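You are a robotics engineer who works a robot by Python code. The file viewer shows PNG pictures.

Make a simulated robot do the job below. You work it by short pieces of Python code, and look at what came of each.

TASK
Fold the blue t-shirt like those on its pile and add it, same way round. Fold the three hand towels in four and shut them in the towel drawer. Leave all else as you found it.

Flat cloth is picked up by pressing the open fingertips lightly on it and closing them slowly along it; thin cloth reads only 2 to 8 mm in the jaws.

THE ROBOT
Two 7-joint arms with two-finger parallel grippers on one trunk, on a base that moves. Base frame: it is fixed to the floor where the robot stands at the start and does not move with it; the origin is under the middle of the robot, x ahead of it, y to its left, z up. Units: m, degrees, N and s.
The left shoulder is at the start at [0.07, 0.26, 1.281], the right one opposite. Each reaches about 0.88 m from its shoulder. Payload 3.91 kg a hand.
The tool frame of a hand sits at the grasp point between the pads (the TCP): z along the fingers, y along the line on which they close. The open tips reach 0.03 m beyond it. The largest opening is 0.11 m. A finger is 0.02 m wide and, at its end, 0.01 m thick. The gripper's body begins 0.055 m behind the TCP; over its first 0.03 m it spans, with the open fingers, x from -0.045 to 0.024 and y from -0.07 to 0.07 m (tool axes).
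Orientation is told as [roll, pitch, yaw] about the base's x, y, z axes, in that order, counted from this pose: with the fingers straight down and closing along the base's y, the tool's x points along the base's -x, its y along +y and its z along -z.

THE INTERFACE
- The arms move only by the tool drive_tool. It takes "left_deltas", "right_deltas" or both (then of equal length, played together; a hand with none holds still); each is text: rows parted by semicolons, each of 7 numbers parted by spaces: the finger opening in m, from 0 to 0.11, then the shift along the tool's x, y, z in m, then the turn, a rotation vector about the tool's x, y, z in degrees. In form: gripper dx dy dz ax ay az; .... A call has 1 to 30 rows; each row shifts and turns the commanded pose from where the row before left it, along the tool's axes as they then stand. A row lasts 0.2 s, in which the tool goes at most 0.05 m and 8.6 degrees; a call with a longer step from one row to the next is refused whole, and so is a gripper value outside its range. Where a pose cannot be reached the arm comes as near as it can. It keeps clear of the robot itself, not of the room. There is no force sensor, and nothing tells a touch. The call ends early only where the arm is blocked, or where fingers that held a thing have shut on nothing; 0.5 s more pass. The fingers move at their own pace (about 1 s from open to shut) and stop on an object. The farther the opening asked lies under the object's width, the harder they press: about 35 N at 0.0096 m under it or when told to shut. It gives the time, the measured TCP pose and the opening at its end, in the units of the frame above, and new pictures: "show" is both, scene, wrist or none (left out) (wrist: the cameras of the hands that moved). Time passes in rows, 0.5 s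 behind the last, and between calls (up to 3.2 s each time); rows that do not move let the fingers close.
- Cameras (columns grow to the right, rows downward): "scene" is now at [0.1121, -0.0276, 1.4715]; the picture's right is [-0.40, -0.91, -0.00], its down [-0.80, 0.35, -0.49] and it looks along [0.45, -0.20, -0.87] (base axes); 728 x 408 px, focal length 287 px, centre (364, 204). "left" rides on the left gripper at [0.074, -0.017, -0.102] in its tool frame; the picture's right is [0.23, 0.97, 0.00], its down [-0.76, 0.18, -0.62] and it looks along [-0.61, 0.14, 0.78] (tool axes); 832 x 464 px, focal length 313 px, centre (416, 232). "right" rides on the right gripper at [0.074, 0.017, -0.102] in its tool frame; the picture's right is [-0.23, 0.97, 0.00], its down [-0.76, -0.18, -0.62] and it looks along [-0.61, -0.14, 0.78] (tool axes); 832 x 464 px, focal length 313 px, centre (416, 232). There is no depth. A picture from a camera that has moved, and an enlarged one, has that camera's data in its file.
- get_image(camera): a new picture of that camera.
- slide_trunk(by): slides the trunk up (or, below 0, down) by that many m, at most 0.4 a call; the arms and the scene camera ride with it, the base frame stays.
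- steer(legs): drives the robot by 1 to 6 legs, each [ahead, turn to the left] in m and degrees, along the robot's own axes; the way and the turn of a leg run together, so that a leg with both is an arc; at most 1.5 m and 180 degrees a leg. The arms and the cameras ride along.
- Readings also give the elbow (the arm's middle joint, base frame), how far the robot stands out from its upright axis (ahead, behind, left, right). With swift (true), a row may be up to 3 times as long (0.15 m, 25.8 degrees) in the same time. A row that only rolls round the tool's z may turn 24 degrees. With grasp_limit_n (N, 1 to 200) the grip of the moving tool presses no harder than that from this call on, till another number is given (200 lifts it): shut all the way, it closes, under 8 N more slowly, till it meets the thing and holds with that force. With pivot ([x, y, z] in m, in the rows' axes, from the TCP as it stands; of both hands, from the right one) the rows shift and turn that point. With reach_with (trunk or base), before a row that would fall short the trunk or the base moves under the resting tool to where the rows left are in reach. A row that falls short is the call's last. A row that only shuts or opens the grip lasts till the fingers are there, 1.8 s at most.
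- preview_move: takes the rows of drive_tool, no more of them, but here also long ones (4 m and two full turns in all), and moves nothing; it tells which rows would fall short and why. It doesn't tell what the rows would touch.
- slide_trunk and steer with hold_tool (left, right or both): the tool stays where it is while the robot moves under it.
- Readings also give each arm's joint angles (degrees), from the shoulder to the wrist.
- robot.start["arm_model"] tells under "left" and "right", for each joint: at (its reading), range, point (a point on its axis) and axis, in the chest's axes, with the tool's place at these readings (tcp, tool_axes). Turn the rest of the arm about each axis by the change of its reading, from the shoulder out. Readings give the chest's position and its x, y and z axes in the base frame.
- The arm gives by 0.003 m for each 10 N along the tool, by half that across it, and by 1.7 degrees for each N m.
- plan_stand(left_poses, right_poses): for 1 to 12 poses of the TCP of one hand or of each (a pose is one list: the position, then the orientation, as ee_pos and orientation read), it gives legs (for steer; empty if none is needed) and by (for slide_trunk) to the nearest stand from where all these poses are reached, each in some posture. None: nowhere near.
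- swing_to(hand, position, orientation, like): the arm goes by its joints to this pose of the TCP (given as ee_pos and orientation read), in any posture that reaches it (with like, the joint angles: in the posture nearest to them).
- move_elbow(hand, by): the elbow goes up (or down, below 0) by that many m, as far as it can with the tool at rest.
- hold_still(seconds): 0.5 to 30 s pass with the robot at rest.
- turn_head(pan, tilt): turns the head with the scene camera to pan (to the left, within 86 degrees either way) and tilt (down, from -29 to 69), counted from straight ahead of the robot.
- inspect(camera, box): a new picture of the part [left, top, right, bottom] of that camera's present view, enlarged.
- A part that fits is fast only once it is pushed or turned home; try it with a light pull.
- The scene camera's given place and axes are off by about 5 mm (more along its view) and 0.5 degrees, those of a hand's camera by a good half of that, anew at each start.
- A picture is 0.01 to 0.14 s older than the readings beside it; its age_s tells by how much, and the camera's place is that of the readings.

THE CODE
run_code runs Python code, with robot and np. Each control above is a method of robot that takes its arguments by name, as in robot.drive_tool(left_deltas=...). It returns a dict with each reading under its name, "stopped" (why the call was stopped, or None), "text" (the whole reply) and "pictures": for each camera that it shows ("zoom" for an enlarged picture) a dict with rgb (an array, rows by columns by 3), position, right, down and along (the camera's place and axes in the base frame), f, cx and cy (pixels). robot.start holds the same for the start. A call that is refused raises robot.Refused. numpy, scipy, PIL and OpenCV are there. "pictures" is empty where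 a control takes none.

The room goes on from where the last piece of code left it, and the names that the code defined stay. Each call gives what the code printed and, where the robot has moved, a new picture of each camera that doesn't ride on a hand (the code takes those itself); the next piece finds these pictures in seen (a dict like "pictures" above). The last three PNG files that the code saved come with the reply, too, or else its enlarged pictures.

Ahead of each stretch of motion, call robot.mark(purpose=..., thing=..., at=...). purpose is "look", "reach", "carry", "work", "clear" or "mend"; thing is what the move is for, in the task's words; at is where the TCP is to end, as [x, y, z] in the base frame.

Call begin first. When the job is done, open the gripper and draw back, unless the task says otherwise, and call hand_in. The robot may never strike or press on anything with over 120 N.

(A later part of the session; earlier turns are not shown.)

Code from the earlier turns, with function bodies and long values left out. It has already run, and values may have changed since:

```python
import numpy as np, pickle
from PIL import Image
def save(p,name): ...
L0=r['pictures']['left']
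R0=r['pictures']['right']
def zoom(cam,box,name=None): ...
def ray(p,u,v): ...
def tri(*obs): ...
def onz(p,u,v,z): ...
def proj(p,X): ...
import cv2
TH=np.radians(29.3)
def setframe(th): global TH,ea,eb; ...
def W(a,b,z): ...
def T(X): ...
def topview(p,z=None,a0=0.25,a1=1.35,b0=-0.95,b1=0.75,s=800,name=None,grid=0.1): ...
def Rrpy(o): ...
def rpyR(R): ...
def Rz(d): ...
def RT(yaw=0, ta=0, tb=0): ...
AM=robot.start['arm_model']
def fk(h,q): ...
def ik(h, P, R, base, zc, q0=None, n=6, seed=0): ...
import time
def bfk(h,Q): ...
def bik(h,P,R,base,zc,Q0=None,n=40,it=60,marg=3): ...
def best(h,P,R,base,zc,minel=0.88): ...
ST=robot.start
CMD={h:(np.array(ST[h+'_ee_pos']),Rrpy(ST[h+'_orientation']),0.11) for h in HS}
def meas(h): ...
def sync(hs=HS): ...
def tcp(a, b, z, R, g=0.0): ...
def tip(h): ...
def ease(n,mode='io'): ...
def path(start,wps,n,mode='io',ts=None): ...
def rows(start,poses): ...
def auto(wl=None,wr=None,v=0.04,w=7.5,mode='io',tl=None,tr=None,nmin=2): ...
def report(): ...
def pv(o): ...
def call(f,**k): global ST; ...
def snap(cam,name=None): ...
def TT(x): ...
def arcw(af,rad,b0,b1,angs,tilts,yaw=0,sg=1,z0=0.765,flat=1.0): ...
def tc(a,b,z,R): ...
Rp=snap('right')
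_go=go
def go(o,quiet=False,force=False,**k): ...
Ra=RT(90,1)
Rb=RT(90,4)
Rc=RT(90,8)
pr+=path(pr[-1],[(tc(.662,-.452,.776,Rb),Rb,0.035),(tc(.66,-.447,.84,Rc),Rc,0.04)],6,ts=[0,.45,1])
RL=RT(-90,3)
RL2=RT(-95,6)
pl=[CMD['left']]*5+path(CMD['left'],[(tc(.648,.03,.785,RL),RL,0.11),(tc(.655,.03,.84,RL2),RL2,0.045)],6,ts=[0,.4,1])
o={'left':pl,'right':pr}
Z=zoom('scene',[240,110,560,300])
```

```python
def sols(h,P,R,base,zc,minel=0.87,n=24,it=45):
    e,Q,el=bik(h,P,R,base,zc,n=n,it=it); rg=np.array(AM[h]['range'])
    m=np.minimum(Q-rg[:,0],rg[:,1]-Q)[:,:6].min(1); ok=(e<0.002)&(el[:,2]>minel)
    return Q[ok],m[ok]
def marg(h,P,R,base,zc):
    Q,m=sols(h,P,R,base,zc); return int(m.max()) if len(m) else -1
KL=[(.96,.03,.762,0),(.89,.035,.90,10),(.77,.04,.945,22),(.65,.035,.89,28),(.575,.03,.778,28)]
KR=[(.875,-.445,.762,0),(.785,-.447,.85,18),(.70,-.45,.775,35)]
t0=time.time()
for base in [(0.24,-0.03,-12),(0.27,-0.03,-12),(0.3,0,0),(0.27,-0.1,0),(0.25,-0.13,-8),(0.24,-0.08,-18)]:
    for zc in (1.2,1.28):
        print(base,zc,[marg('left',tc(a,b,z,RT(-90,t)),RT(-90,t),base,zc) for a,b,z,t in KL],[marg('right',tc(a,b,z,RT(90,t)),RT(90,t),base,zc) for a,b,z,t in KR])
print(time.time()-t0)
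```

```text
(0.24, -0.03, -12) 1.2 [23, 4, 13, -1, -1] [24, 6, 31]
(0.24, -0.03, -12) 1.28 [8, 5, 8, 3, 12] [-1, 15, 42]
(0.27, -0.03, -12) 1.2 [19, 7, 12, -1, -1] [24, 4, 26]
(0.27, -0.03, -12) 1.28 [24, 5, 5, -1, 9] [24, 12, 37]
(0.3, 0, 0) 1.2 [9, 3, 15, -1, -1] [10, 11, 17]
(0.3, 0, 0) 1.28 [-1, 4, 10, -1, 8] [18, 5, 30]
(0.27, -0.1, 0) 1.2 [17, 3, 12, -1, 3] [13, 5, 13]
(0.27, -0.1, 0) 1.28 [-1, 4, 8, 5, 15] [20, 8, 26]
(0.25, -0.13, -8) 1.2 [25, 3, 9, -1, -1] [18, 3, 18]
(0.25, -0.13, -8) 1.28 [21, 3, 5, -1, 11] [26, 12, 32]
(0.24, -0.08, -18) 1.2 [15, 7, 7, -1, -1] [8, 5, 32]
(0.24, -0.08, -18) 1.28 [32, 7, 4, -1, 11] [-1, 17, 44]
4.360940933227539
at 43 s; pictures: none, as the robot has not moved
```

```python
def chain(h,Q,base,zc):
    p,r,pts,ax=bfk(h,np.radians(np.atleast_2d(Q))); Rb=Rz(np.degrees(TH)+base[2]); pb=W(base[0],base[1],zc)
    S,E,W5,W6=pts[:,1],pts[:,3],pts[:,4],pts[:,5]
    L=[S+(E-S)*u for u in (.4,.7,1)]+[E+(W5-E)*u for u in (.33,.66,1)]+[W6,W6+(p-W6)*.33,W6+(p-W6)*.62,p]
    return np.stack(L,1)@Rb.T+pb
RAD=np.array([.06,.06,.06,.05,.045,.055,.055,.045,.06,.02])
def pair(PL,RL,PR,RR,base,zc):
    QL,mL=sols('left',PL,RL,base,zc); 
    if not len(mL): return None
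    QR,mR=sols('right',PR,RR,base,zc)
    if not len(mR): return None
    A=chain('left',QL,base,zc);B=chain('right',QR,base,zc)
    d=(np.linalg.norm(A[:,None,:,None]-B[None,:,None,:],axis=-1)-RAD[:,None]-RAD[None,:]).min((2,3))
    sc=np.minimum(np.minimum(mL[:,None],mR[None,:]),d*400); i,j=np.unravel_index(sc.argmax(),sc.shape)
    return int(mL[i]),int(mR[j]),int(d[i,j]*100)
def hemkey(b,z,ta,tb):
    R=RT(0,ta,tb); a0=0.565+(b+.46)*(-0.05); return tc(a0+0.2,b,z,R),R,tc(a0,b,z,R),R
t0=time.time()
for base in [(0.2,0,-20),(0.2,0,-40),(0.25,-0.05,-30),(0.15,0.1,-30),(0.15,0.2,-20),(0.15,0.2,-40),(0.1,0.3,-30),(0.1,0.4,-20),(0.05,0.2,-10),(0.15,0.05,-10)]:
    for zc in (1.28,1.4):
        print(base,zc,[pair(*hemkey(*k),base,zc) for k in [(-.46,.762,20,0),(-.36,.95,25,-15),(-.13,1.02,30,-20),(.1,.95,25,-20),(.17,.78,20,-25),(.2,.765,15,0)]])
print(time.time()-t0)
```

```text
(0.2, 0, -20) 1.28 [None, (3, 3, 7), None, None, None, None]
(0.2, 0, -20) 1.4 [None, (3, 20, 6), None, None, None, None]
(0.2, 0, -40) 1.28 [None, (15, 15, 6), None, None, None, None]
(0.2, 0, -40) 1.4 [None, (26, 24, 6), None, None, None, None]
(0.25, -0.05, -30) 1.28 [None, (11, 5, 5), None, None, None, None]
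(0.25, -0.05, -30) 1.4 [None, (19, 17, 6), None, None, None, None]
(0.15, 0.1, -30) 1.28 [None, None, (9, 4, 2), None, None, None]
(0.15, 0.1, -30) 1.4 [None, None, (26, 5, 4), None, None, None]
(0.15, 0.2, -20) 1.28 [None, None, (4, 3, 4), None, (28, 4, 7), (21, 13, 3)]
(0.15, 0.2, -20) 1.4 [None, None, (13, 9, 6), None, (44, 6, 7), (34, 13, 7)]
(0.15, 0.2, -40) 1.28 [None, None, (11, 3, 3), None, None, None]
(0.15, 0.2, -40) 1.4 [None, None, (28, 17, 5), (9, 9, 7), None, None]
(0.1, 0.3, -30) 1.28 [None, None, (9, 22, 6), None, (32, 12, 7), (24, 10, 5)]
(0.1, 0.3, -30) 1.4 [None, None, (5, 22, 6), (26, 14, 7), (41, 6, 7), (31, 11, 7)]
(0.1, 0.4, -20) 1.28 [None, None, None, (5, 4, 4), (21, 12, 7), (12, 21, 7)]
(0.1, 0.4, -20) 1.4 [None, None, None, (15, 16, 7), None, None]
(0.05, 0.2, -10) 1.28 [None, None, None, (13, 4, 7), (33, 11, 5), (24, 12, 6)]
(0.05, 0.2, -10) 1.4 [None, None, None, (21, 7, 5), (7, 4, 5), None]
(0.15, 0.05, -10) 1.28 [None, None, (7, 5, 1), None, None, None]
(0.15, 0.05, -10) 1.4 [None, None, None, None, None, None]
7.775085687637329
at 43 s; pictures: none, as the robot has not moved
```

```python
S=snap('scene')
Zl=zoom('scene',[90,270,290,380],'z1.png'); Zr=zoom('scene',[450,240,650,352],'z2.png')
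t0=time.time(); res=[]
for a in (0.2,0.28):
  for b in (-0.2,-0.1,0.0,0.1):
    for hd in (-35,-50,-65):
      for zc in (1.28,1.38):
        base=(a,b,hd); g=pair(*hemkey(-.46,.762,15,0),base,zc)
        if g is None: continue
        print(base,zc,g,[pair(*hemkey(*k),base,zc) for k in [(-.38,.90,25,-12),(-.25,.96,25,-20),(-.13,.98,30,-20)]])
print(time.time()-t0)
```

```text
(0.2, -0.2, -35) 1.28 (20, 18, 7) [(11, 3, 3), None, None]
(0.2, -0.2, -35) 1.38 (20, 29, 7) [(20, 19, 6), None, None]
(0.2, -0.2, -50) 1.28 (18, 14, 7) [(7, 8, 4), None, None]
(0.2, -0.2, -50) 1.38 (23, 15, 7) [(25, 16, 6), None, None]
(0.2, -0.1, -35) 1.28 (7, 8, 7) [(16, 7, 5), None, None]
(0.2, -0.1, -50) 1.28 (24, 18, 7) [(9, 12, 5), None, None]
(0.2, -0.1, -50) 1.38 (21, 20, 7) [(26, 20, 6), (18, 10, 2), None]
(0.2, -0.1, -65) 1.28 (11, 4, 7) [(6, 5, 5), None, None]
(0.2, 0.0, -65) 1.28 (25, 3, 8) [(9, 7, 5), (3, 3, 7), None]
(0.28, -0.2, -35) 1.28 (19, 20, 5) [None, None, None]
(0.28, -0.2, -35) 1.38 (22, 34, 7) [(22, 14, 6), None, None]
(0.28, -0.2, -50) 1.28 (13, 15, 7) [(3, 3, 6), None, None]
(0.28, -0.2, -50) 1.38 (31, 27, 7) [(20, 20, 6), None, None]
(0.28, -0.2, -65) 1.28 (11, 10, 7) [None, None, None]
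(0.28, -0.2, -65) 1.38 (17, 14, 7) [(16, 17, 6), None, None]
(0.28, -0.1, -35) 1.28 (8, 16, 7) [(9, 3, 6), None, None]
(0.28, -0.1, -50) 1.28 (20, 13, 7) [(5, 7, 6), None, None]
(0.28, -0.1, -50) 1.38 (24, 30, 7) [(20, 25, 6), (3, 3, 7), None]
(0.28, -0.1, -65) 1.28 (14, 13, 7) [(3, 12, 6), None, None]
(0.28, -0.1, -65) 1.38 (22, 15, 7) [(18, 18, 6), None, None]
(0.28, 0.0, -50) 1.28 (11, 17, 7) [(9, 11, 6), None, None]
(0.28, 0.0, -65) 1.28 (22, 18, 7) [(4, 7, 6), None, None]
(0.28, 0.0, -65) 1.38 (24, 12, 7) [(19, 19, 6), (12, 15, 7), None]
7.310133934020996
at 43 s; pictures: z1.png, z2.png
```

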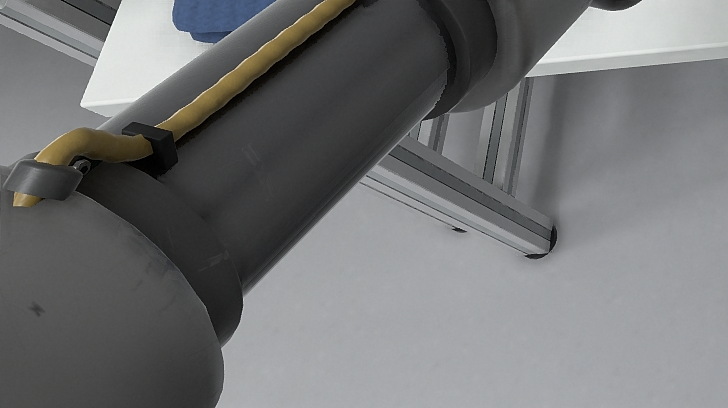

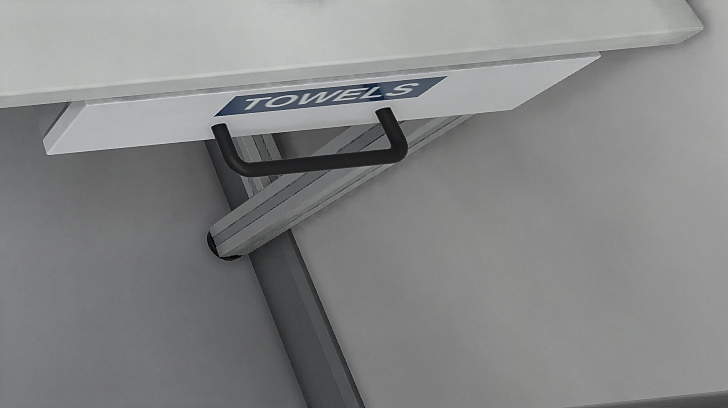

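```python
print('left foot',T(onz(Zl,545,245,0.0)).round(3),'right foot',T(onz(Zr,224,247,0.0)).round(3),'baseboard',T(onz(Zr,300,400,0)).round(3))
print('handle',[TT(tri(*q)) for q in [((Zr,220,130),(R0,524,211),(L0,131,167)),((Zr,384,113),(R0,424,273)),((Zr,243,168),(R0,505,192),(L0,92,133)),((Zr,400,154),(R0,409,256))]])
print('front',[T(x).round(3) for x in [tri((Zr,47,154),(R0,638,117),(L0,269,119))[0],tri((Zr,87,102),(R0,722,171))[0],onz(Zr,600,54,0.725),onz(Zr,512,110,0.619)]])
for base in [(0.1,0.3,-30),(0.1,0.25,-25),(0.05,0.3,-25),(0.1,0.35,-30),(0.05,0.3,-35),(0.12,0.25,-18)]:
    for zc in (1.38,):
        print(base,zc,[pair(*hemkey(*k),base,zc) for k in [(-.25,.96,25,-25),(-.13,.98,28,-25),(0.03,.96,28,-25),(.13,.88,25,-25),(.17,.78,20,-25),(.2,.765,15,0)]])
```

```text
left foot [0.444 0.556 0.   ] right foot [ 0.448 -0.783  0.   ] baseboard [ 0.255 -0.806  0.   ]
handle [(array([ 0.3981, -0.4703,  0.6479]), [0.0057, 0.0026, 0.0038]), (array([ 0.3967, -0.6126,  0.6519]), [0.0026, 0.0026]), (array([ 0.3626, -0.473 ,  0.6512]), [0.0069, 0.0033, 0.0041]), (array([ 0.3604, -0.605 ,  0.6557]), [0.0035, 0.0035])]
front [array([ 0.4  , -0.334,  0.62 ]), array([ 0.399, -0.336,  0.731]), array([ 0.404, -0.754,  0.725]), array([ 0.4  , -0.751,  0.619])]
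(0.1, 0.3, -30) 1.38 [None, (7, 23, 6), (24, 13, 6), (40, 18, 7), (42, 8, 7), (31, 12, 7)]
(0.1, 0.25, -25) 1.38 [None, (12, 17, 6), (24, 8, 6), (42, 14, 7), (43, 5, 7), (32, 11, 6)]
(0.05, 0.3, -25) 1.38 [None, None, (21, 16, 6), (35, 18, 7), (35, 6, 7), (24, 11, 6)]
(0.1, 0.35, -30) 1.38 [None, None, (20, 17, 6), (34, 20, 7), (37, 15, 7), (26, 17, 7)]
(0.05, 0.3, -35) 1.38 [None, (12, 28, 6), (30, 20, 6), (45, 7, 7), None, None]
(0.12, 0.25, -18) 1.38 [None, None, (16, 3, 6), (35, 8, 7), (37, 14, 7), (26, 19, 6)]
at 43 s; pictures: none, as the robot has not moved
```

```python
for base in [(0.26,-0.05,-12),(0.27,-0.08,-8)]:
  for zc in (1.28,1.33):
    print(base,zc,'grasp',marg('left',tc(.96,.03,.762,RT(-110,0)),RT(-110,0),base,zc),marg('right',tc(.875,-.445,.762,RT(90,0)),RT(90,0),base,zc))
    for (a,b,z) in [(.92,.03,.85),(.85,.035,.91),(.77,.04,.93),(.68,.035,.90),(.61,.035,.85),(.575,.03,.778)]:
        print('  ',a,z,[[marg('left',tc(a,b,z,RT(-90,t,tb)),RT(-90,t,tb),base,zc) for t in (10,20,30,40)] for tb in (0,-15)])
```

```text
(0.26, -0.05, -12) 1.28 grasp 24 22
   0.92 0.85 [[11, 18, 27, 36], [12, 14, 24, 45]]
   0.85 0.91 [[7, 8, 11, 19], [11, 13, 17, 18]]
   0.77 0.93 [[9, 8, 4, 8], [12, 9, 10, 8]]
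   0.68 0.9 [[8, 4, 3, 3], [4, 4, -1, -1]]
   0.61 0.85 [[3, 3, 4, 3], [3, 3, -1, 3]]
   0.575 0.778 [[9, 13, 10, 16], [13, 11, 12, 16]]
(0.26, -0.05, -12) 1.33 grasp -1 -1
   0.92 0.85 [[20, 27, 38, 47], [14, 21, 38, 51]]
   0.85 0.91 [[7, 11, 19, 27], [12, 15, 21, 31]]
   0.77 0.93 [[9, 7, 11, 17], [12, 10, 17, 15]]
   0.68 0.9 [[9, 4, 10, 9], [3, 10, 8, 9]]
   0.61 0.85 [[5, 11, 11, 12], [12, 10, 10, 12]]
   0.575 0.778 [[18, 21, 14, 20], [22, 20, 23, 26]]
(0.27, -0.08, -8) 1.28 grasp 23 30
   0.92 0.85 [[11, 19, 27, 37], [11, 13, 24, 45]]
   0.85 0.91 [[6, 7, 12, 21], [10, 13, 15, 19]]
   0.77 0.93 [[8, 5, 3, 10], [12, 10, 9, 8]]
   0.68 0.9 [[8, 3, 3, 3], [4, 4, -1, -1]]
   0.61 0.85 [[3, 4, 4, 4], [4, -1, -1, 3]]
   0.575 0.778 [[10, 13, 12, 17], [12, 11, 11, 15]]
(0.27, -0.08, -8) 1.33 grasp -1 23
   0.92 0.85 [[20, 27, 38, 49], [13, 21, 38, 52]]
   0.85 0.91 [[6, 11, 20, 29], [11, 15, 19, 31]]
   0.77 0.93 [[7, 6, 12, 17], [12, 11, 16, 15]]
   0.68 0.9 [[5, 5, 10, 10], [4, 10, 8, 8]]
   0.61 0.85 [[5, 12, 12, 14], [12, 10, 9, 11]]
   0.575 0.778 [[20, 22, 17, 25], [22, 20, 22, 25]]
at 43 s; pictures: none, as the robot has not moved
```

```python
def basepose():
    x=ST['robot x, y, heading']; p=T([x[0],x[1],0]); return np.array([p[0],p[1],x[2]-np.degrees(TH)])
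def simlegs(legs,s=None):
    s=np.array(basepose() if s is None else s,float); out=[s.copy()]
    for d,t in legs:
        for k in range(10):
            h=np.radians(s[2]+t/20); s+=[d/10*np.cos(h),d/10*np.sin(h),t/10]; out.append(s.copy())
    return np.array(out)
legs=[[0.06,-13],[0.215,3]]
print(simlegs(legs)[::5].round(3))
robot.mark(purpose='reach',thing='the blue t-shirt (far sleeve and far hem corner)',at=W(.955,.03,.85).round(3).tolist())
call(robot.steer,legs=legs)
Z=zoom('scene',[150,60,560,330])
topview(Z,z=0.763,a0=0.4,a1=1.1,b0=-0.6,b1=0.35,s=1400,name='t1.png',grid=0.05);
```

```text
[[-0.00e+00 -0.00e+00 -7.00e-01]
 [ 3.00e-02 -2.00e-03 -7.20e+00]
 [ 5.90e-02 -8.00e-03 -1.37e+01]
 [ 1.64e-01 -3.20e-02 -1.22e+01]
 [ 2.69e-01 -5.30e-02 -1.07e+01]]
left tip [ 0.9233 -0.1369  0.8391] g 0.0445 err mm [0. 0. 0.] ang 0.0 q [49, -12, -13, 46, -40, -90, -37] el [0.66 0.05 1.06]
right tip [ 0.8454 -0.6097  0.8392] g 0.0391 err mm [0. 0. 0.] ang 0.0 q [81, 32, -113, 44, -57, 12, 18] el [ 0.59 -0.55  1.22]
t 45.9 base [ 0.273 -0.051] -10.5 chest z 1.2821 stopped None
at 46 s; pictures: scene, t1.png
```

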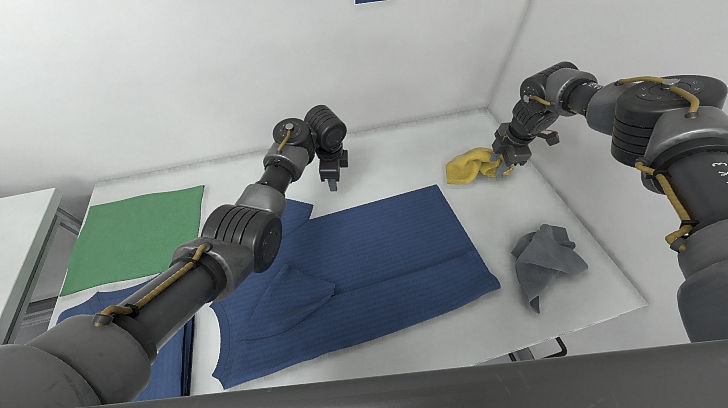

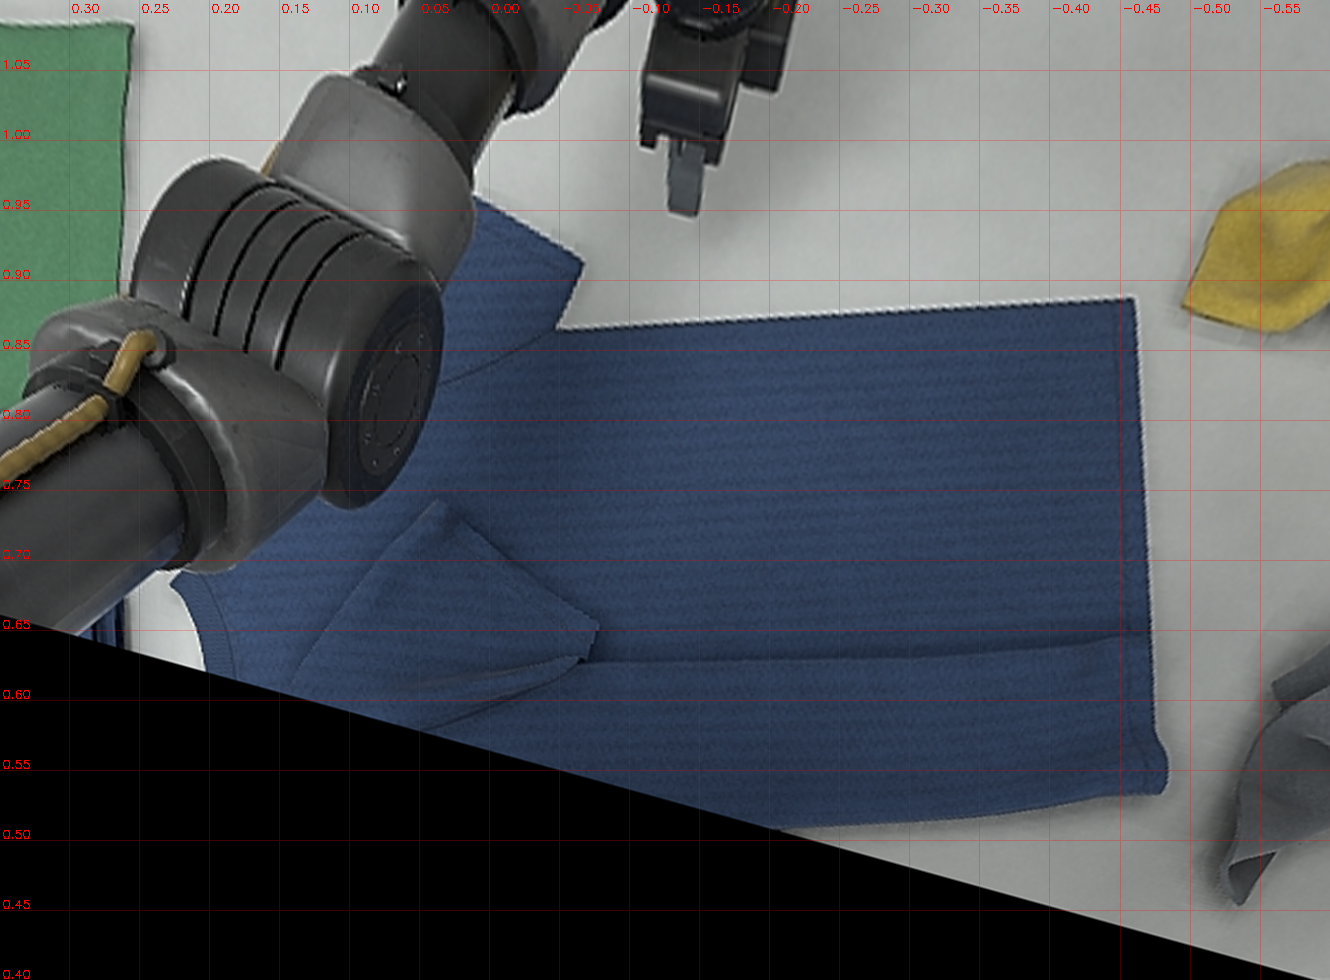

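```python
RL=RT(-115,0);RR=RT(93,0)
o=auto([(tc(.955,.01,.82,RL),RL,0.038),(tc(.959,.034,.79,RL),RL,0.036)],[(tc(.873,-.47,.825,RR),RR,0.036),(tc(.878,-.443,.79,RR),RR,0.036)])
robot.mark(purpose='reach',thing='the blue t-shirt (far sleeve and far hem corner)',at=tc(.959,.034,.76,RL).round(3).tolist())
go(o)
L=snap('left');R=snap('right')
def overlay(p,h,z,name,half=0.09,s=3500,extra=None):
    P,Rm=meas(h); c=T(P+0.03*Rm[:,2]); g=ST[h+'_grip_width']
    a0,a1,b0,b1=c[0]-half,c[0]+half,c[1]-half*1.3,c[1]+half*1.3
    im=topview(p,z=z,a0=a0,a1=a1,b0=b0,b1=b1,s=s,grid=0.02)
    for sg in(-1,1):
        q=[T(P+0.03*Rm[:,2]+Rm[:,0]*x+Rm[:,1]*sg*y) for x,y in[(-.01,g/2),(.01,g/2),(.01,g/2+.01),(-.01,g/2+.01)]]
        cv2.polylines(im,[np.array([[(b1-v[1])*s,(a1-v[0])*s] for v in q]).astype(np.int32)],True,(255,255,0),1)
    Image.fromarray(im).save(name)
overlay(L,'left',.762,'t1.png');overlay(R,'right',.762,'t2.png')
```

```text
left tip [0.9586 0.0353 0.7906] g 0.0357 err mm [-0.5  1.3  0.6] ang 0.2 q [49, 2, -3, 38, -49, -86, -55] el [0.69 0.14 1.06]
right tip [ 0.877  -0.4429  0.7907] g 0.0361 err mm [-0.9  0.1  0.7] ang 0.2 q [75, 4, -129, 19, -59, 30, 16] el [ 0.65 -0.39  1.17]
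t 47.7 base [ 0.272 -0.051] -10.5 chest z 1.2822 stopped None
at 48 s; pictures: scene, t1.png, t2.png
```

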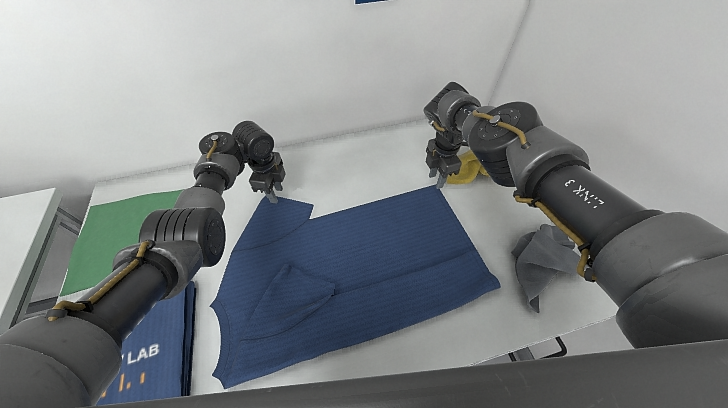

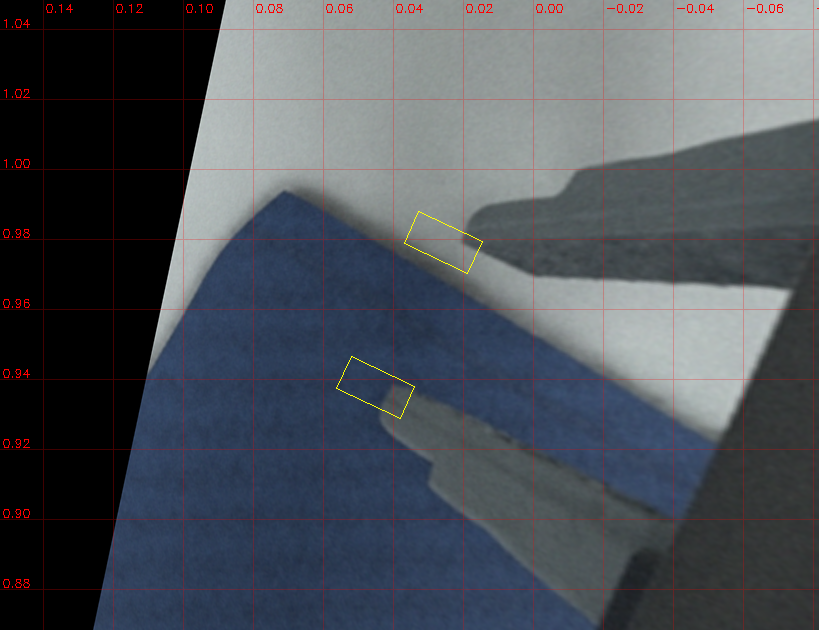

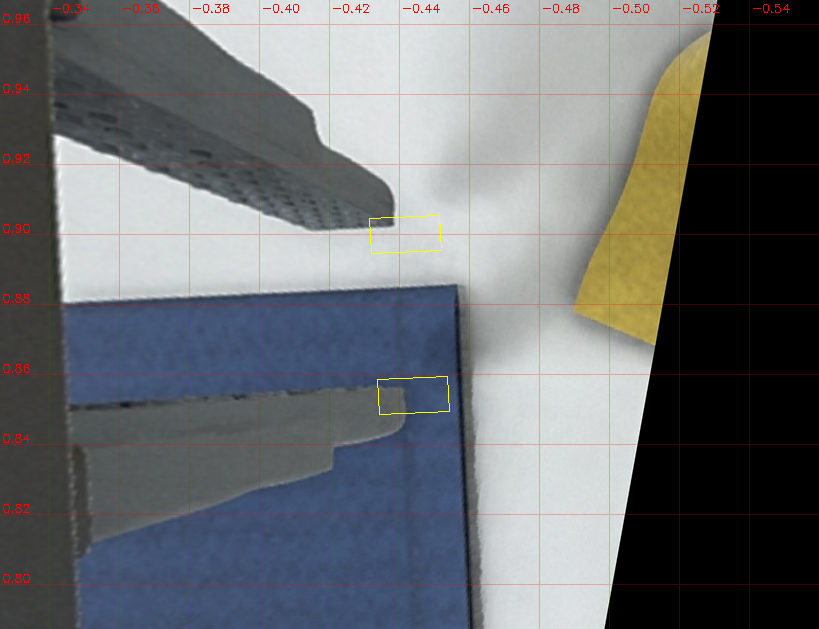

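```python
def edgeR(yaw,n,lean,fwd=(0,0)):
    # n: outward normal (a,b) of the edge; lean>0 lowers the outer finger
    return RT(yaw,-lean*n[0]+fwd[0],-lean*n[1]+fwd[1])
nL=np.array([np.cos(np.radians(-28)),np.sin(np.radians(-28))]); nR=np.array([1,0.05])
RL=edgeR(-118,nL,4);RR=edgeR(93,nR,4)
cL=np.array([.9635,.034]);cR=np.array([.877,-.443])
def pinch(c,n,R,g,z0,z1,start,nd=4,nc=6,keep=1.0):
    p=path(start,[(tc(*c,z0,R),R,g)],nd,'o')
    c2=c-n*g/2*keep
    q=path(p[-1],[(tc(*c2,z1,R),R,0.0)],nc,'lin'); return p,q+[q[-1]]
pl,ql=pinch(cL,nL,RL,.036,.7585,.759,CMD['left']); pr,qr=pinch(cR,nR,RR,.036,.7585,.759,CMD['right'])
pv({'left':pl+ql,'right':pr+qr})
```

```text
right hand would fall short: row 2, 3, 4 (row 2: joint 3 at its end (1 is at the shoulder); short by 0.005 m and 1.0 degrees; another posture of the arm reaches the last pose; with reach_with the robot looks for a place from which the rows are in reach)
at 48 s; pictures: scene
```

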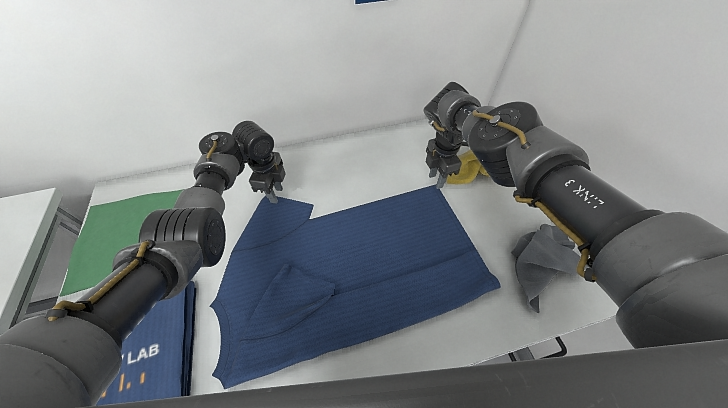

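```python
call(robot.slide_trunk,by=-0.022)
pl,ql=pinch(cL,nL,RL,.036,.7585,.759,CMD['left'],nd=3); pr,qr=pinch(cR,nR,RR,.036,.7585,.759,CMD['right'],nd=3)
pv({'left':pl+ql,'right':pr+qr})
```

```text
left tip [0.9581 0.0345 0.7691] g 0.0357 err mm [0. 0. 0.] ang 0.0 q [49, 2, -3, 38, -49, -86, -55] el [0.69 0.14 1.04]
right tip [ 0.8766 -0.4432  0.7699] g 0.0361 err mm [0. 0. 0.] ang 0.0 q [75, 4, -128, 20, -59, 29, 16] el [ 0.65 -0.39  1.15]
t 48.7 base [ 0.272 -0.051] -10.5 chest z 1.2599 stopped None
every row is in reach
at 49 s; pictures: scene
```

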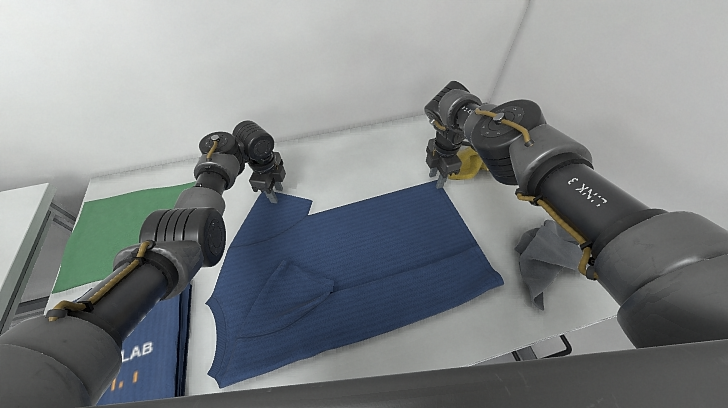

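```python
go({'left':pl,'right':pr})
robot.mark(purpose='work',thing='the blue t-shirt (pinch the far side)',at=ql[-1][0].round(3).tolist())
go({'left':ql,'right':qr})
zoom('left',[270,70,570,240],'z1.png');zoom('right',[270,70,570,240],'z2.png');
```

```text
left tip [0.9631 0.0338 0.7616] g 0.035 err mm [-0.5 -0.1  3.2] ang 0.3 q [56, 1, -8, 23, -39, -80, -66] el [0.71 0.13 1.07]
right tip [ 0.8748 -0.4417  0.7619] g 0.0361 err mm [-3.   1.3  3.5] ang 1.6 q [75, 1, -147, 19, -49, 44, 29] el [ 0.65 -0.38  1.14]
t 50.5 base [ 0.272 -0.051] -10.5 chest z 1.2607 stopped None
left tip [0.9482 0.0416 0.7617] g 0.0068 err mm [ 0.6 -0.8  2.7] ang 0.3 q [52, 2, -4, 31, -49, -85, -58] el [0.7  0.14 1.05]
right tip [ 0.8592 -0.4434  0.7626] g 0.0034 err mm [-0.7  0.5  3.7] ang 1.7 q [77, 7, -130, 29, -57, 28, 21] el [ 0.65 -0.41  1.16]
t 52.1 base [ 0.272 -0.051] -10.5 chest z 1.2607 stopped None
at 52 s; pictures: scene, z1.png, z2.png
```

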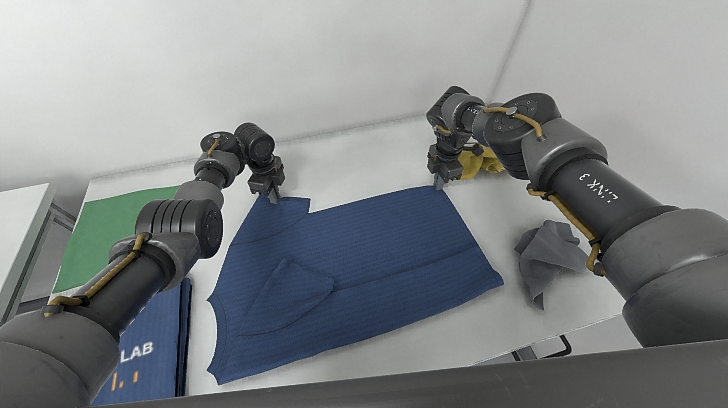

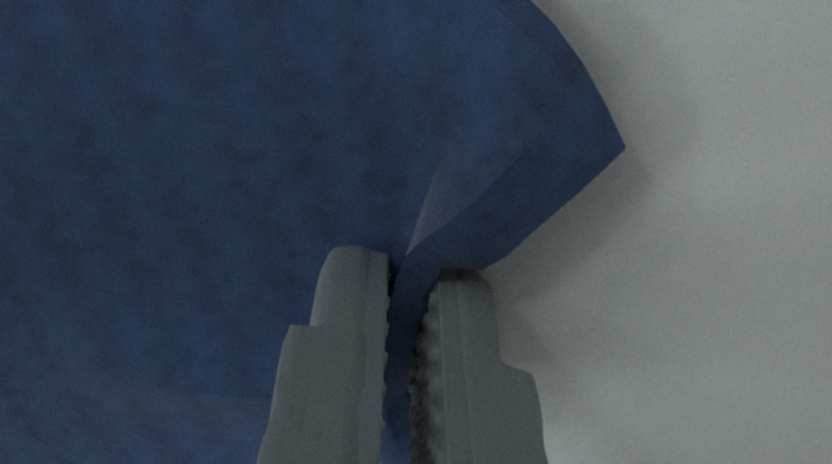

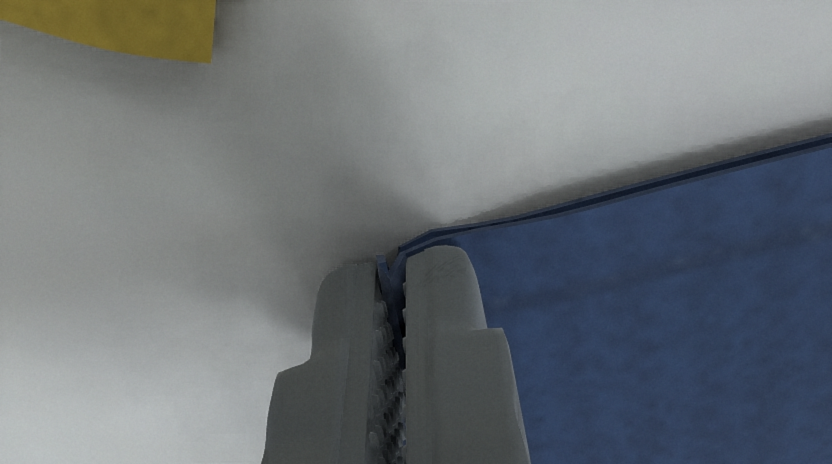

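```python
def wp(a,b,z,yaw,ta=0,tb=0,g=0):
    R=RT(yaw,ta,tb); return (tc(a,b,z,R),R,g)
wl=[wp(.935,.041,.81,-114,4),wp(.885,.04,.875,-105,10),wp(.80,.04,.918,-94,16)]
wr=[wp(.854,-.442,.78,93,2),wp(.836,-.442,.803,93,8),wp(.806,-.443,.818,93,15)]
o=auto(wl,wr,v=0.03,tl=[0,.25,.6,1],tr=[0,.25,.6,1],mode='i')
robot.mark(purpose='work',thing='the blue t-shirt (fold the far side in)',at=wp(.60,.04,.78,-62,30)[0].round(3).tolist())
go(o)
call(robot.slide_trunk,by=0.12,hold_tool='both')
snap('left','l.png');snap('right','r.png');
```

```text
NOT RUN: left hand would fall short: row 9, 10, 11, 12 (row 9: joint 6 at its end (1 is at the shoulder); short by 0.013 m and 2.0 degrees; another posture of the arm reaches the last pose; with reach_with the robot looks for a place from which the rows are in reach)
Traceback (most recent call last):
  File "code49", line 8, in <module>
    go(o)
    ~~^^^
  File "code37", line 10, in go
    print('NOT RUN:',t); raise Exception('out of reach')
                         ^^^^^^^^^^^^^^^^^^^^^^^^^^^^^^^
Exception: out of reach
at 52 s; pictures: scene
```

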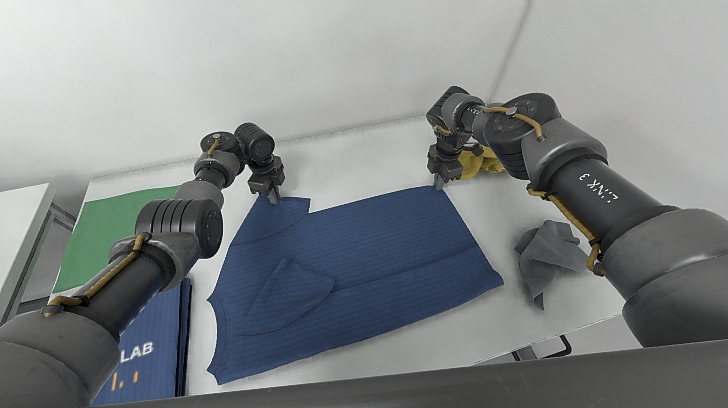

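```python
wl=[wp(.935,.041,.81,-114,8),wp(.885,.04,.875,-105,20)]
wr=[wp(.854,-.442,.78,93,4),wp(.836,-.442,.803,93,12)]
o=auto(wl,wr,v=0.03,tl=[0,.4,1],tr=[0,.4,1])
go(o)
call(robot.slide_trunk,by=0.12,hold_tool='both')
wl=[wp(.80,.04,.922,-94,22),wp(.70,.038,.912,-80,25),wp(.632,.037,.865,-70,28),wp(.612,.036,.81,-65,30)]
wr=[wp(.81,-.443,.817,93,18),wp(.78,-.443,.817,93,24),wp(.758,-.444,.803,93,28),wp(.748,-.445,.785,93,30)]
o=auto(wl,wr,v=0.035,tl=[0,.28,.58,.82,1],tr=[0,.28,.58,.82,1]); pv(o)
snap('left','l.png');snap('right','r.png');
```

```text
left tip [0.8851 0.0403 0.8741] g 0.0034 err mm [0.2 0.4 0. ] ang 0.3 q [24, -1, -7, 102, -14, -108, -74] el [0.56 0.14 0.93]
right tip [ 0.8331 -0.4413  0.805 ] g 0.0034 err mm [-3.4  0.6  2. ] ang 1.1 q [82, 31, -111, 77, -53, -9, 32] el [ 0.59 -0.55  1.2 ]
t 55.8 base [ 0.272 -0.051] -10.5 chest z 1.2607 stopped None
left tip [0.8856 0.0402 0.8733] g 0.0034 err mm [0. 0. 0.] ang 0.0 q [19, 4, -14, 89, -12, -88, -68] el [0.54 0.18 1.03]
right tip [ 0.8331 -0.4408  0.8037] g 0.0034 err mm [0. 0. 0.] ang 0.0 q [69, 24, -114, 58, -40, -7, 24] el [ 0.59 -0.51  1.24]
t 58.2 base [ 0.272 -0.051] -10.5 chest z 1.3773 stopped None
every row is in reach
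at 59 s; pictures: scene, l.png, r.png
```

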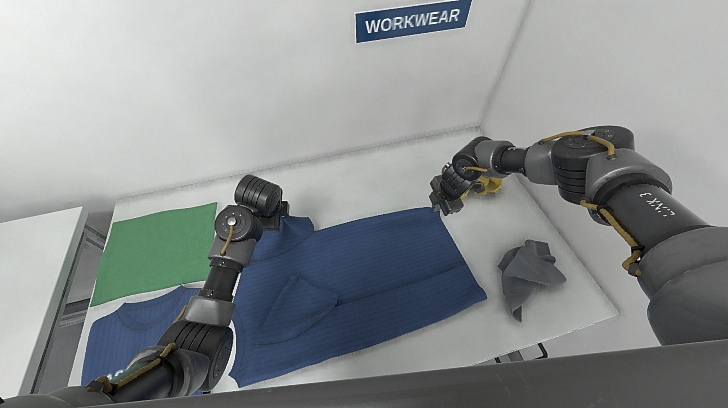

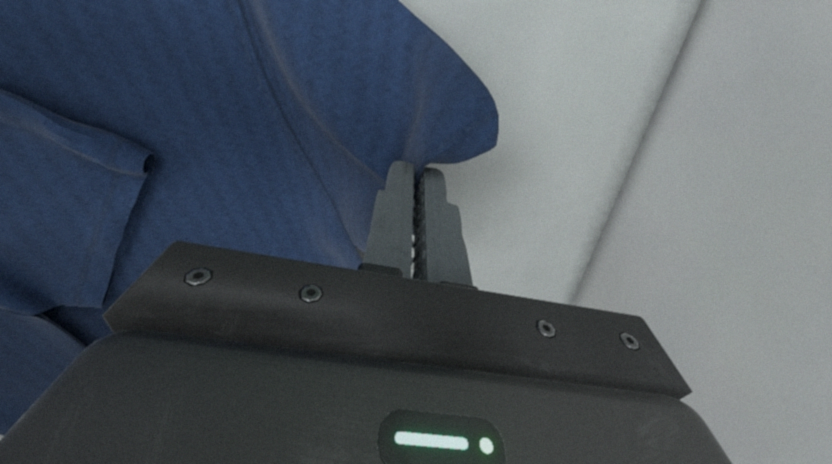

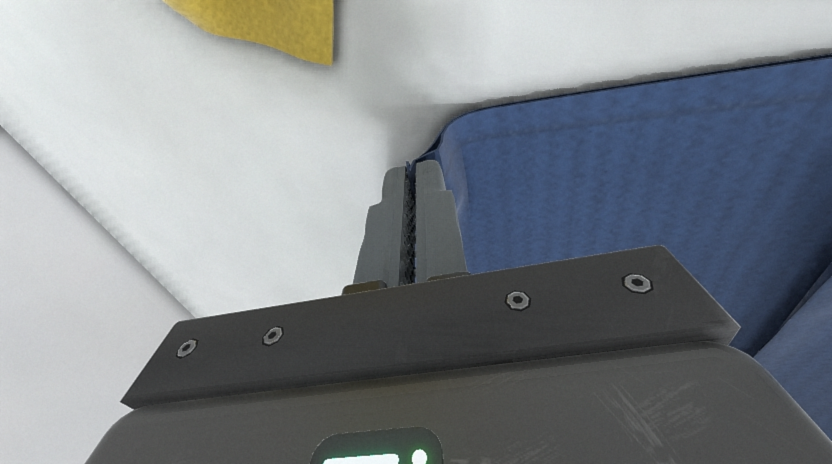

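```python
go(o)
Z=zoom('scene',[180,150,520,390])
topview(Z,z=0.766,a0=0.4,a1=1.0,b0=-0.6,b1=0.35,s=1400,name='t1.png',grid=0.05);L=snap('left','l.png');R=snap('right','r.png');
```

```text
left tip [0.6119 0.0364 0.8074] g 0.003 err mm [-0.1  0.3 -0.5] ang 0.1 q [31, 29, -95, 114, -38, -91, 77] el [0.59 0.31 1.08]
right tip [ 0.7479 -0.4458  0.7858] g 0.0034 err mm [-0.2 -0.9  1. ] ang 0.4 q [60, 41, -117, 86, -11, -32, 15] el [ 0.5  -0.59  1.22]
t 62.0 base [ 0.272 -0.051] -10.5 chest z 1.3804 stopped None
at 62 s; pictures: scene, t1.png, l.png, r.png
```

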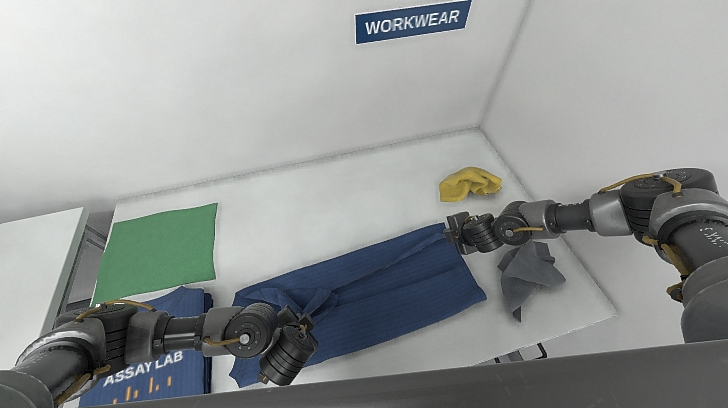

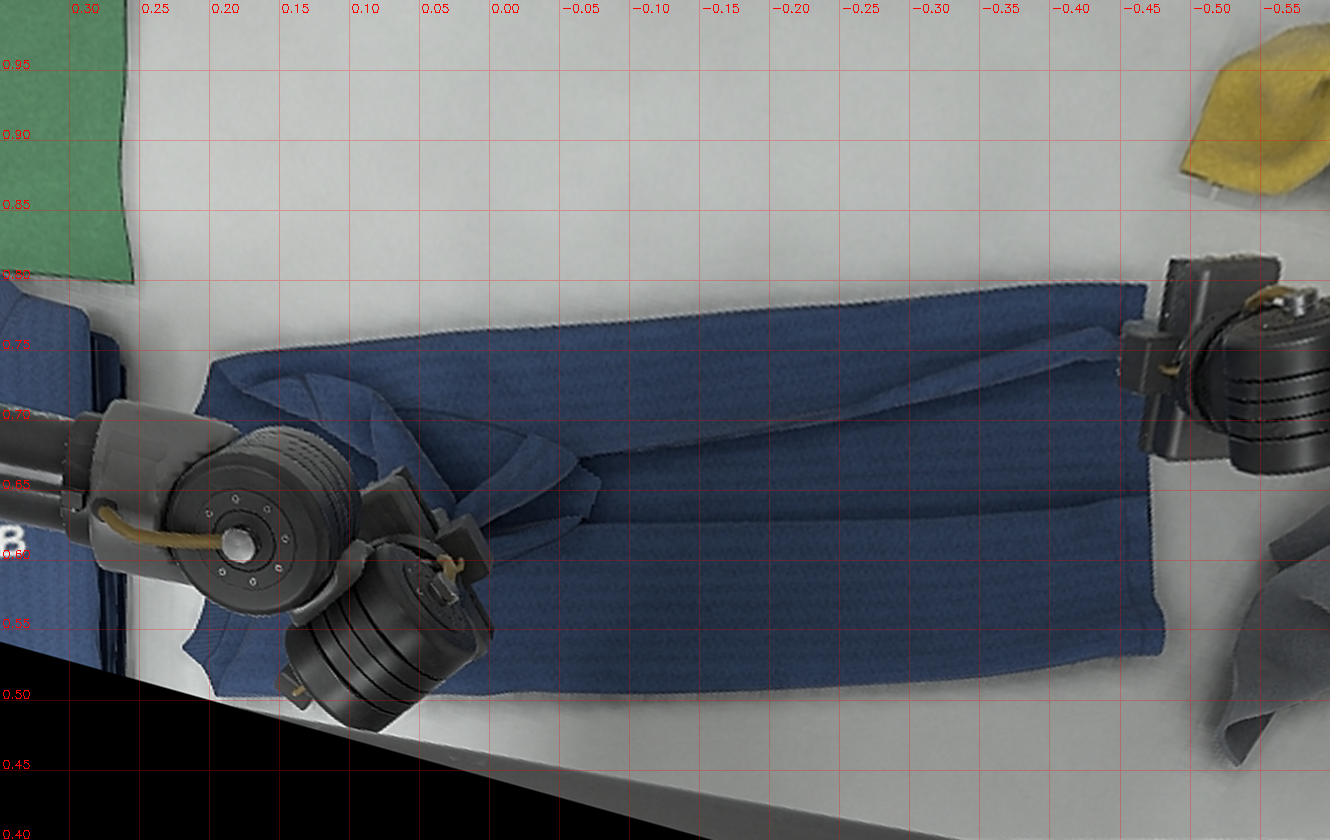

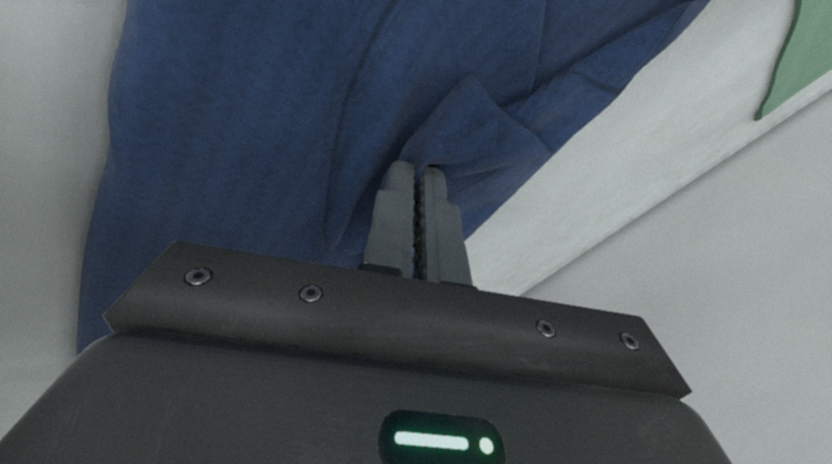

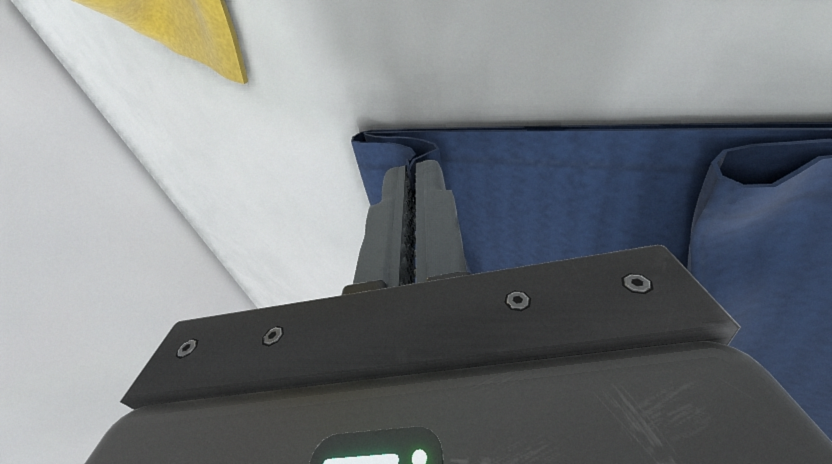

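```python
Za=zoom('scene',[225,260,355,340],'z1.png'); Zb=zoom('left',[330,0,730,260],'z2.png')
```

```text
at 62 s; pictures: z1.png, z2.png
```

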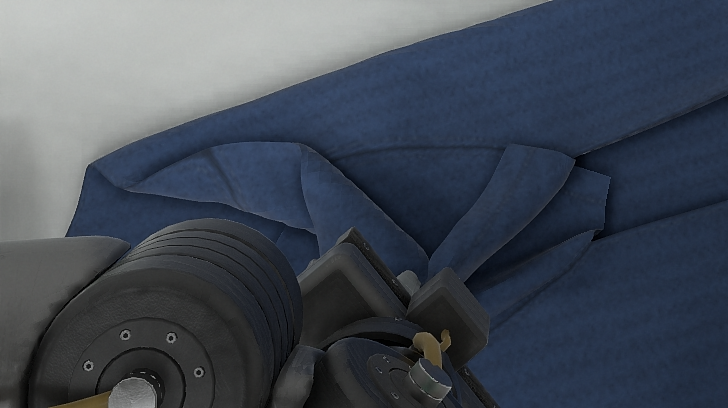

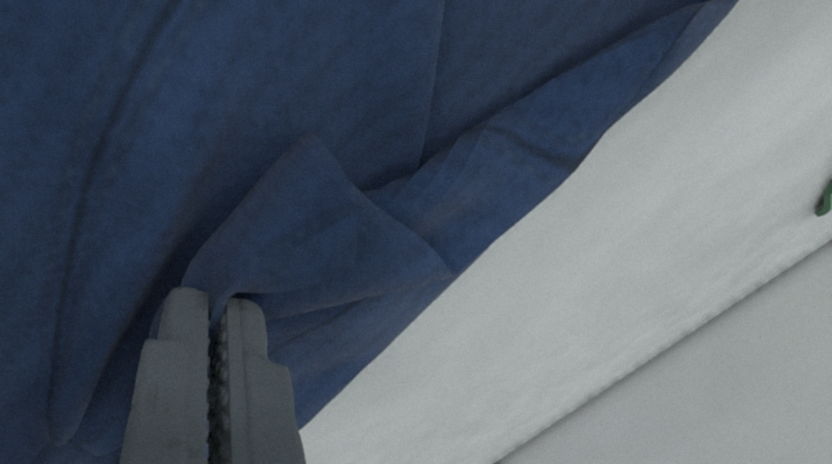

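```python
pl=path(CMD['left'],[wp(.598,.036,.786,-65,28)],3); pr=path(CMD['right'],[wp(.738,-.446,.774,93,26)],3)
pl+=path(pl[-1],[wp(.588,.034,.784,-66,20,g=.022)],2,'lin'); pr+=path(pr[-1],[wp(.728,-.446,.774,93,17,g=.022)],2,'lin')
pl2=path(pl[-1],[wp(.555,.03,.783,-68,14,g=.025),wp(.56,.0,.84,-70,18,g=.04)],6,ts=[0,.45,1]); pr2=path(pr[-1],[wp(.692,-.446,.775,93,10,g=.025),wp(.675,-.446,.84,88,12,g=.04)],6,ts=[0,.45,1])
pv({'left':pl+pl2,'right':pr+pr2})
```

```text
every row is in reach
at 62 s; pictures: scene
```

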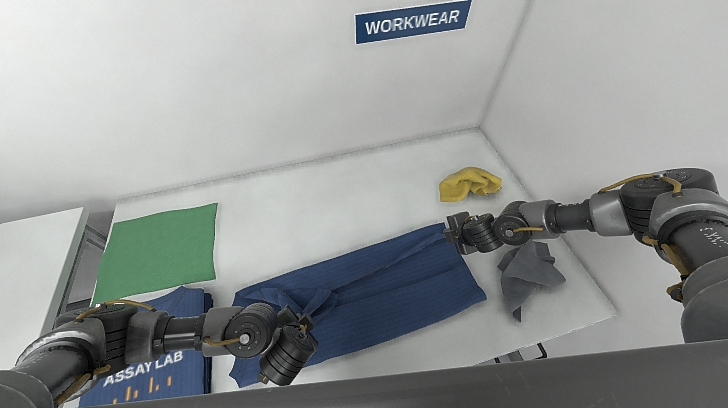

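```python
robot.mark(purpose='clear',thing='the blue t-shirt (far side laid down)',at=pl2[-1][0].round(3).tolist())
go({'left':pl+pl2,'right':pr+pr2})
Z=zoom('scene',[180,150,520,390])
topview(Z,z=0.768,a0=0.4,a1=1.0,b0=-0.6,b1=0.35,s=1400,name='t1.png',grid=0.05);L=snap('left','l.png');R=snap('right','r.png');
```

```text
left tip [ 5.596e-01 -1.000e-04  8.392e-01] g 0.0403 err mm [-0.5 -0.1  0.3] ang 0.3 q [-3, 17, -48, 121, -47, -100, 37] el [0.41 0.28 1.01]
right tip [ 0.6742 -0.447   0.841 ] g 0.0407 err mm [-0.9 -1.   1.1] ang 0.3 q [70, 45, -115, 100, -43, -28, 39] el [ 0.51 -0.61  1.27]
t 65.4 base [ 0.272 -0.051] -10.5 chest z 1.3803 stopped None
at 65 s; pictures: scene, t1.png, l.png, r.png
```

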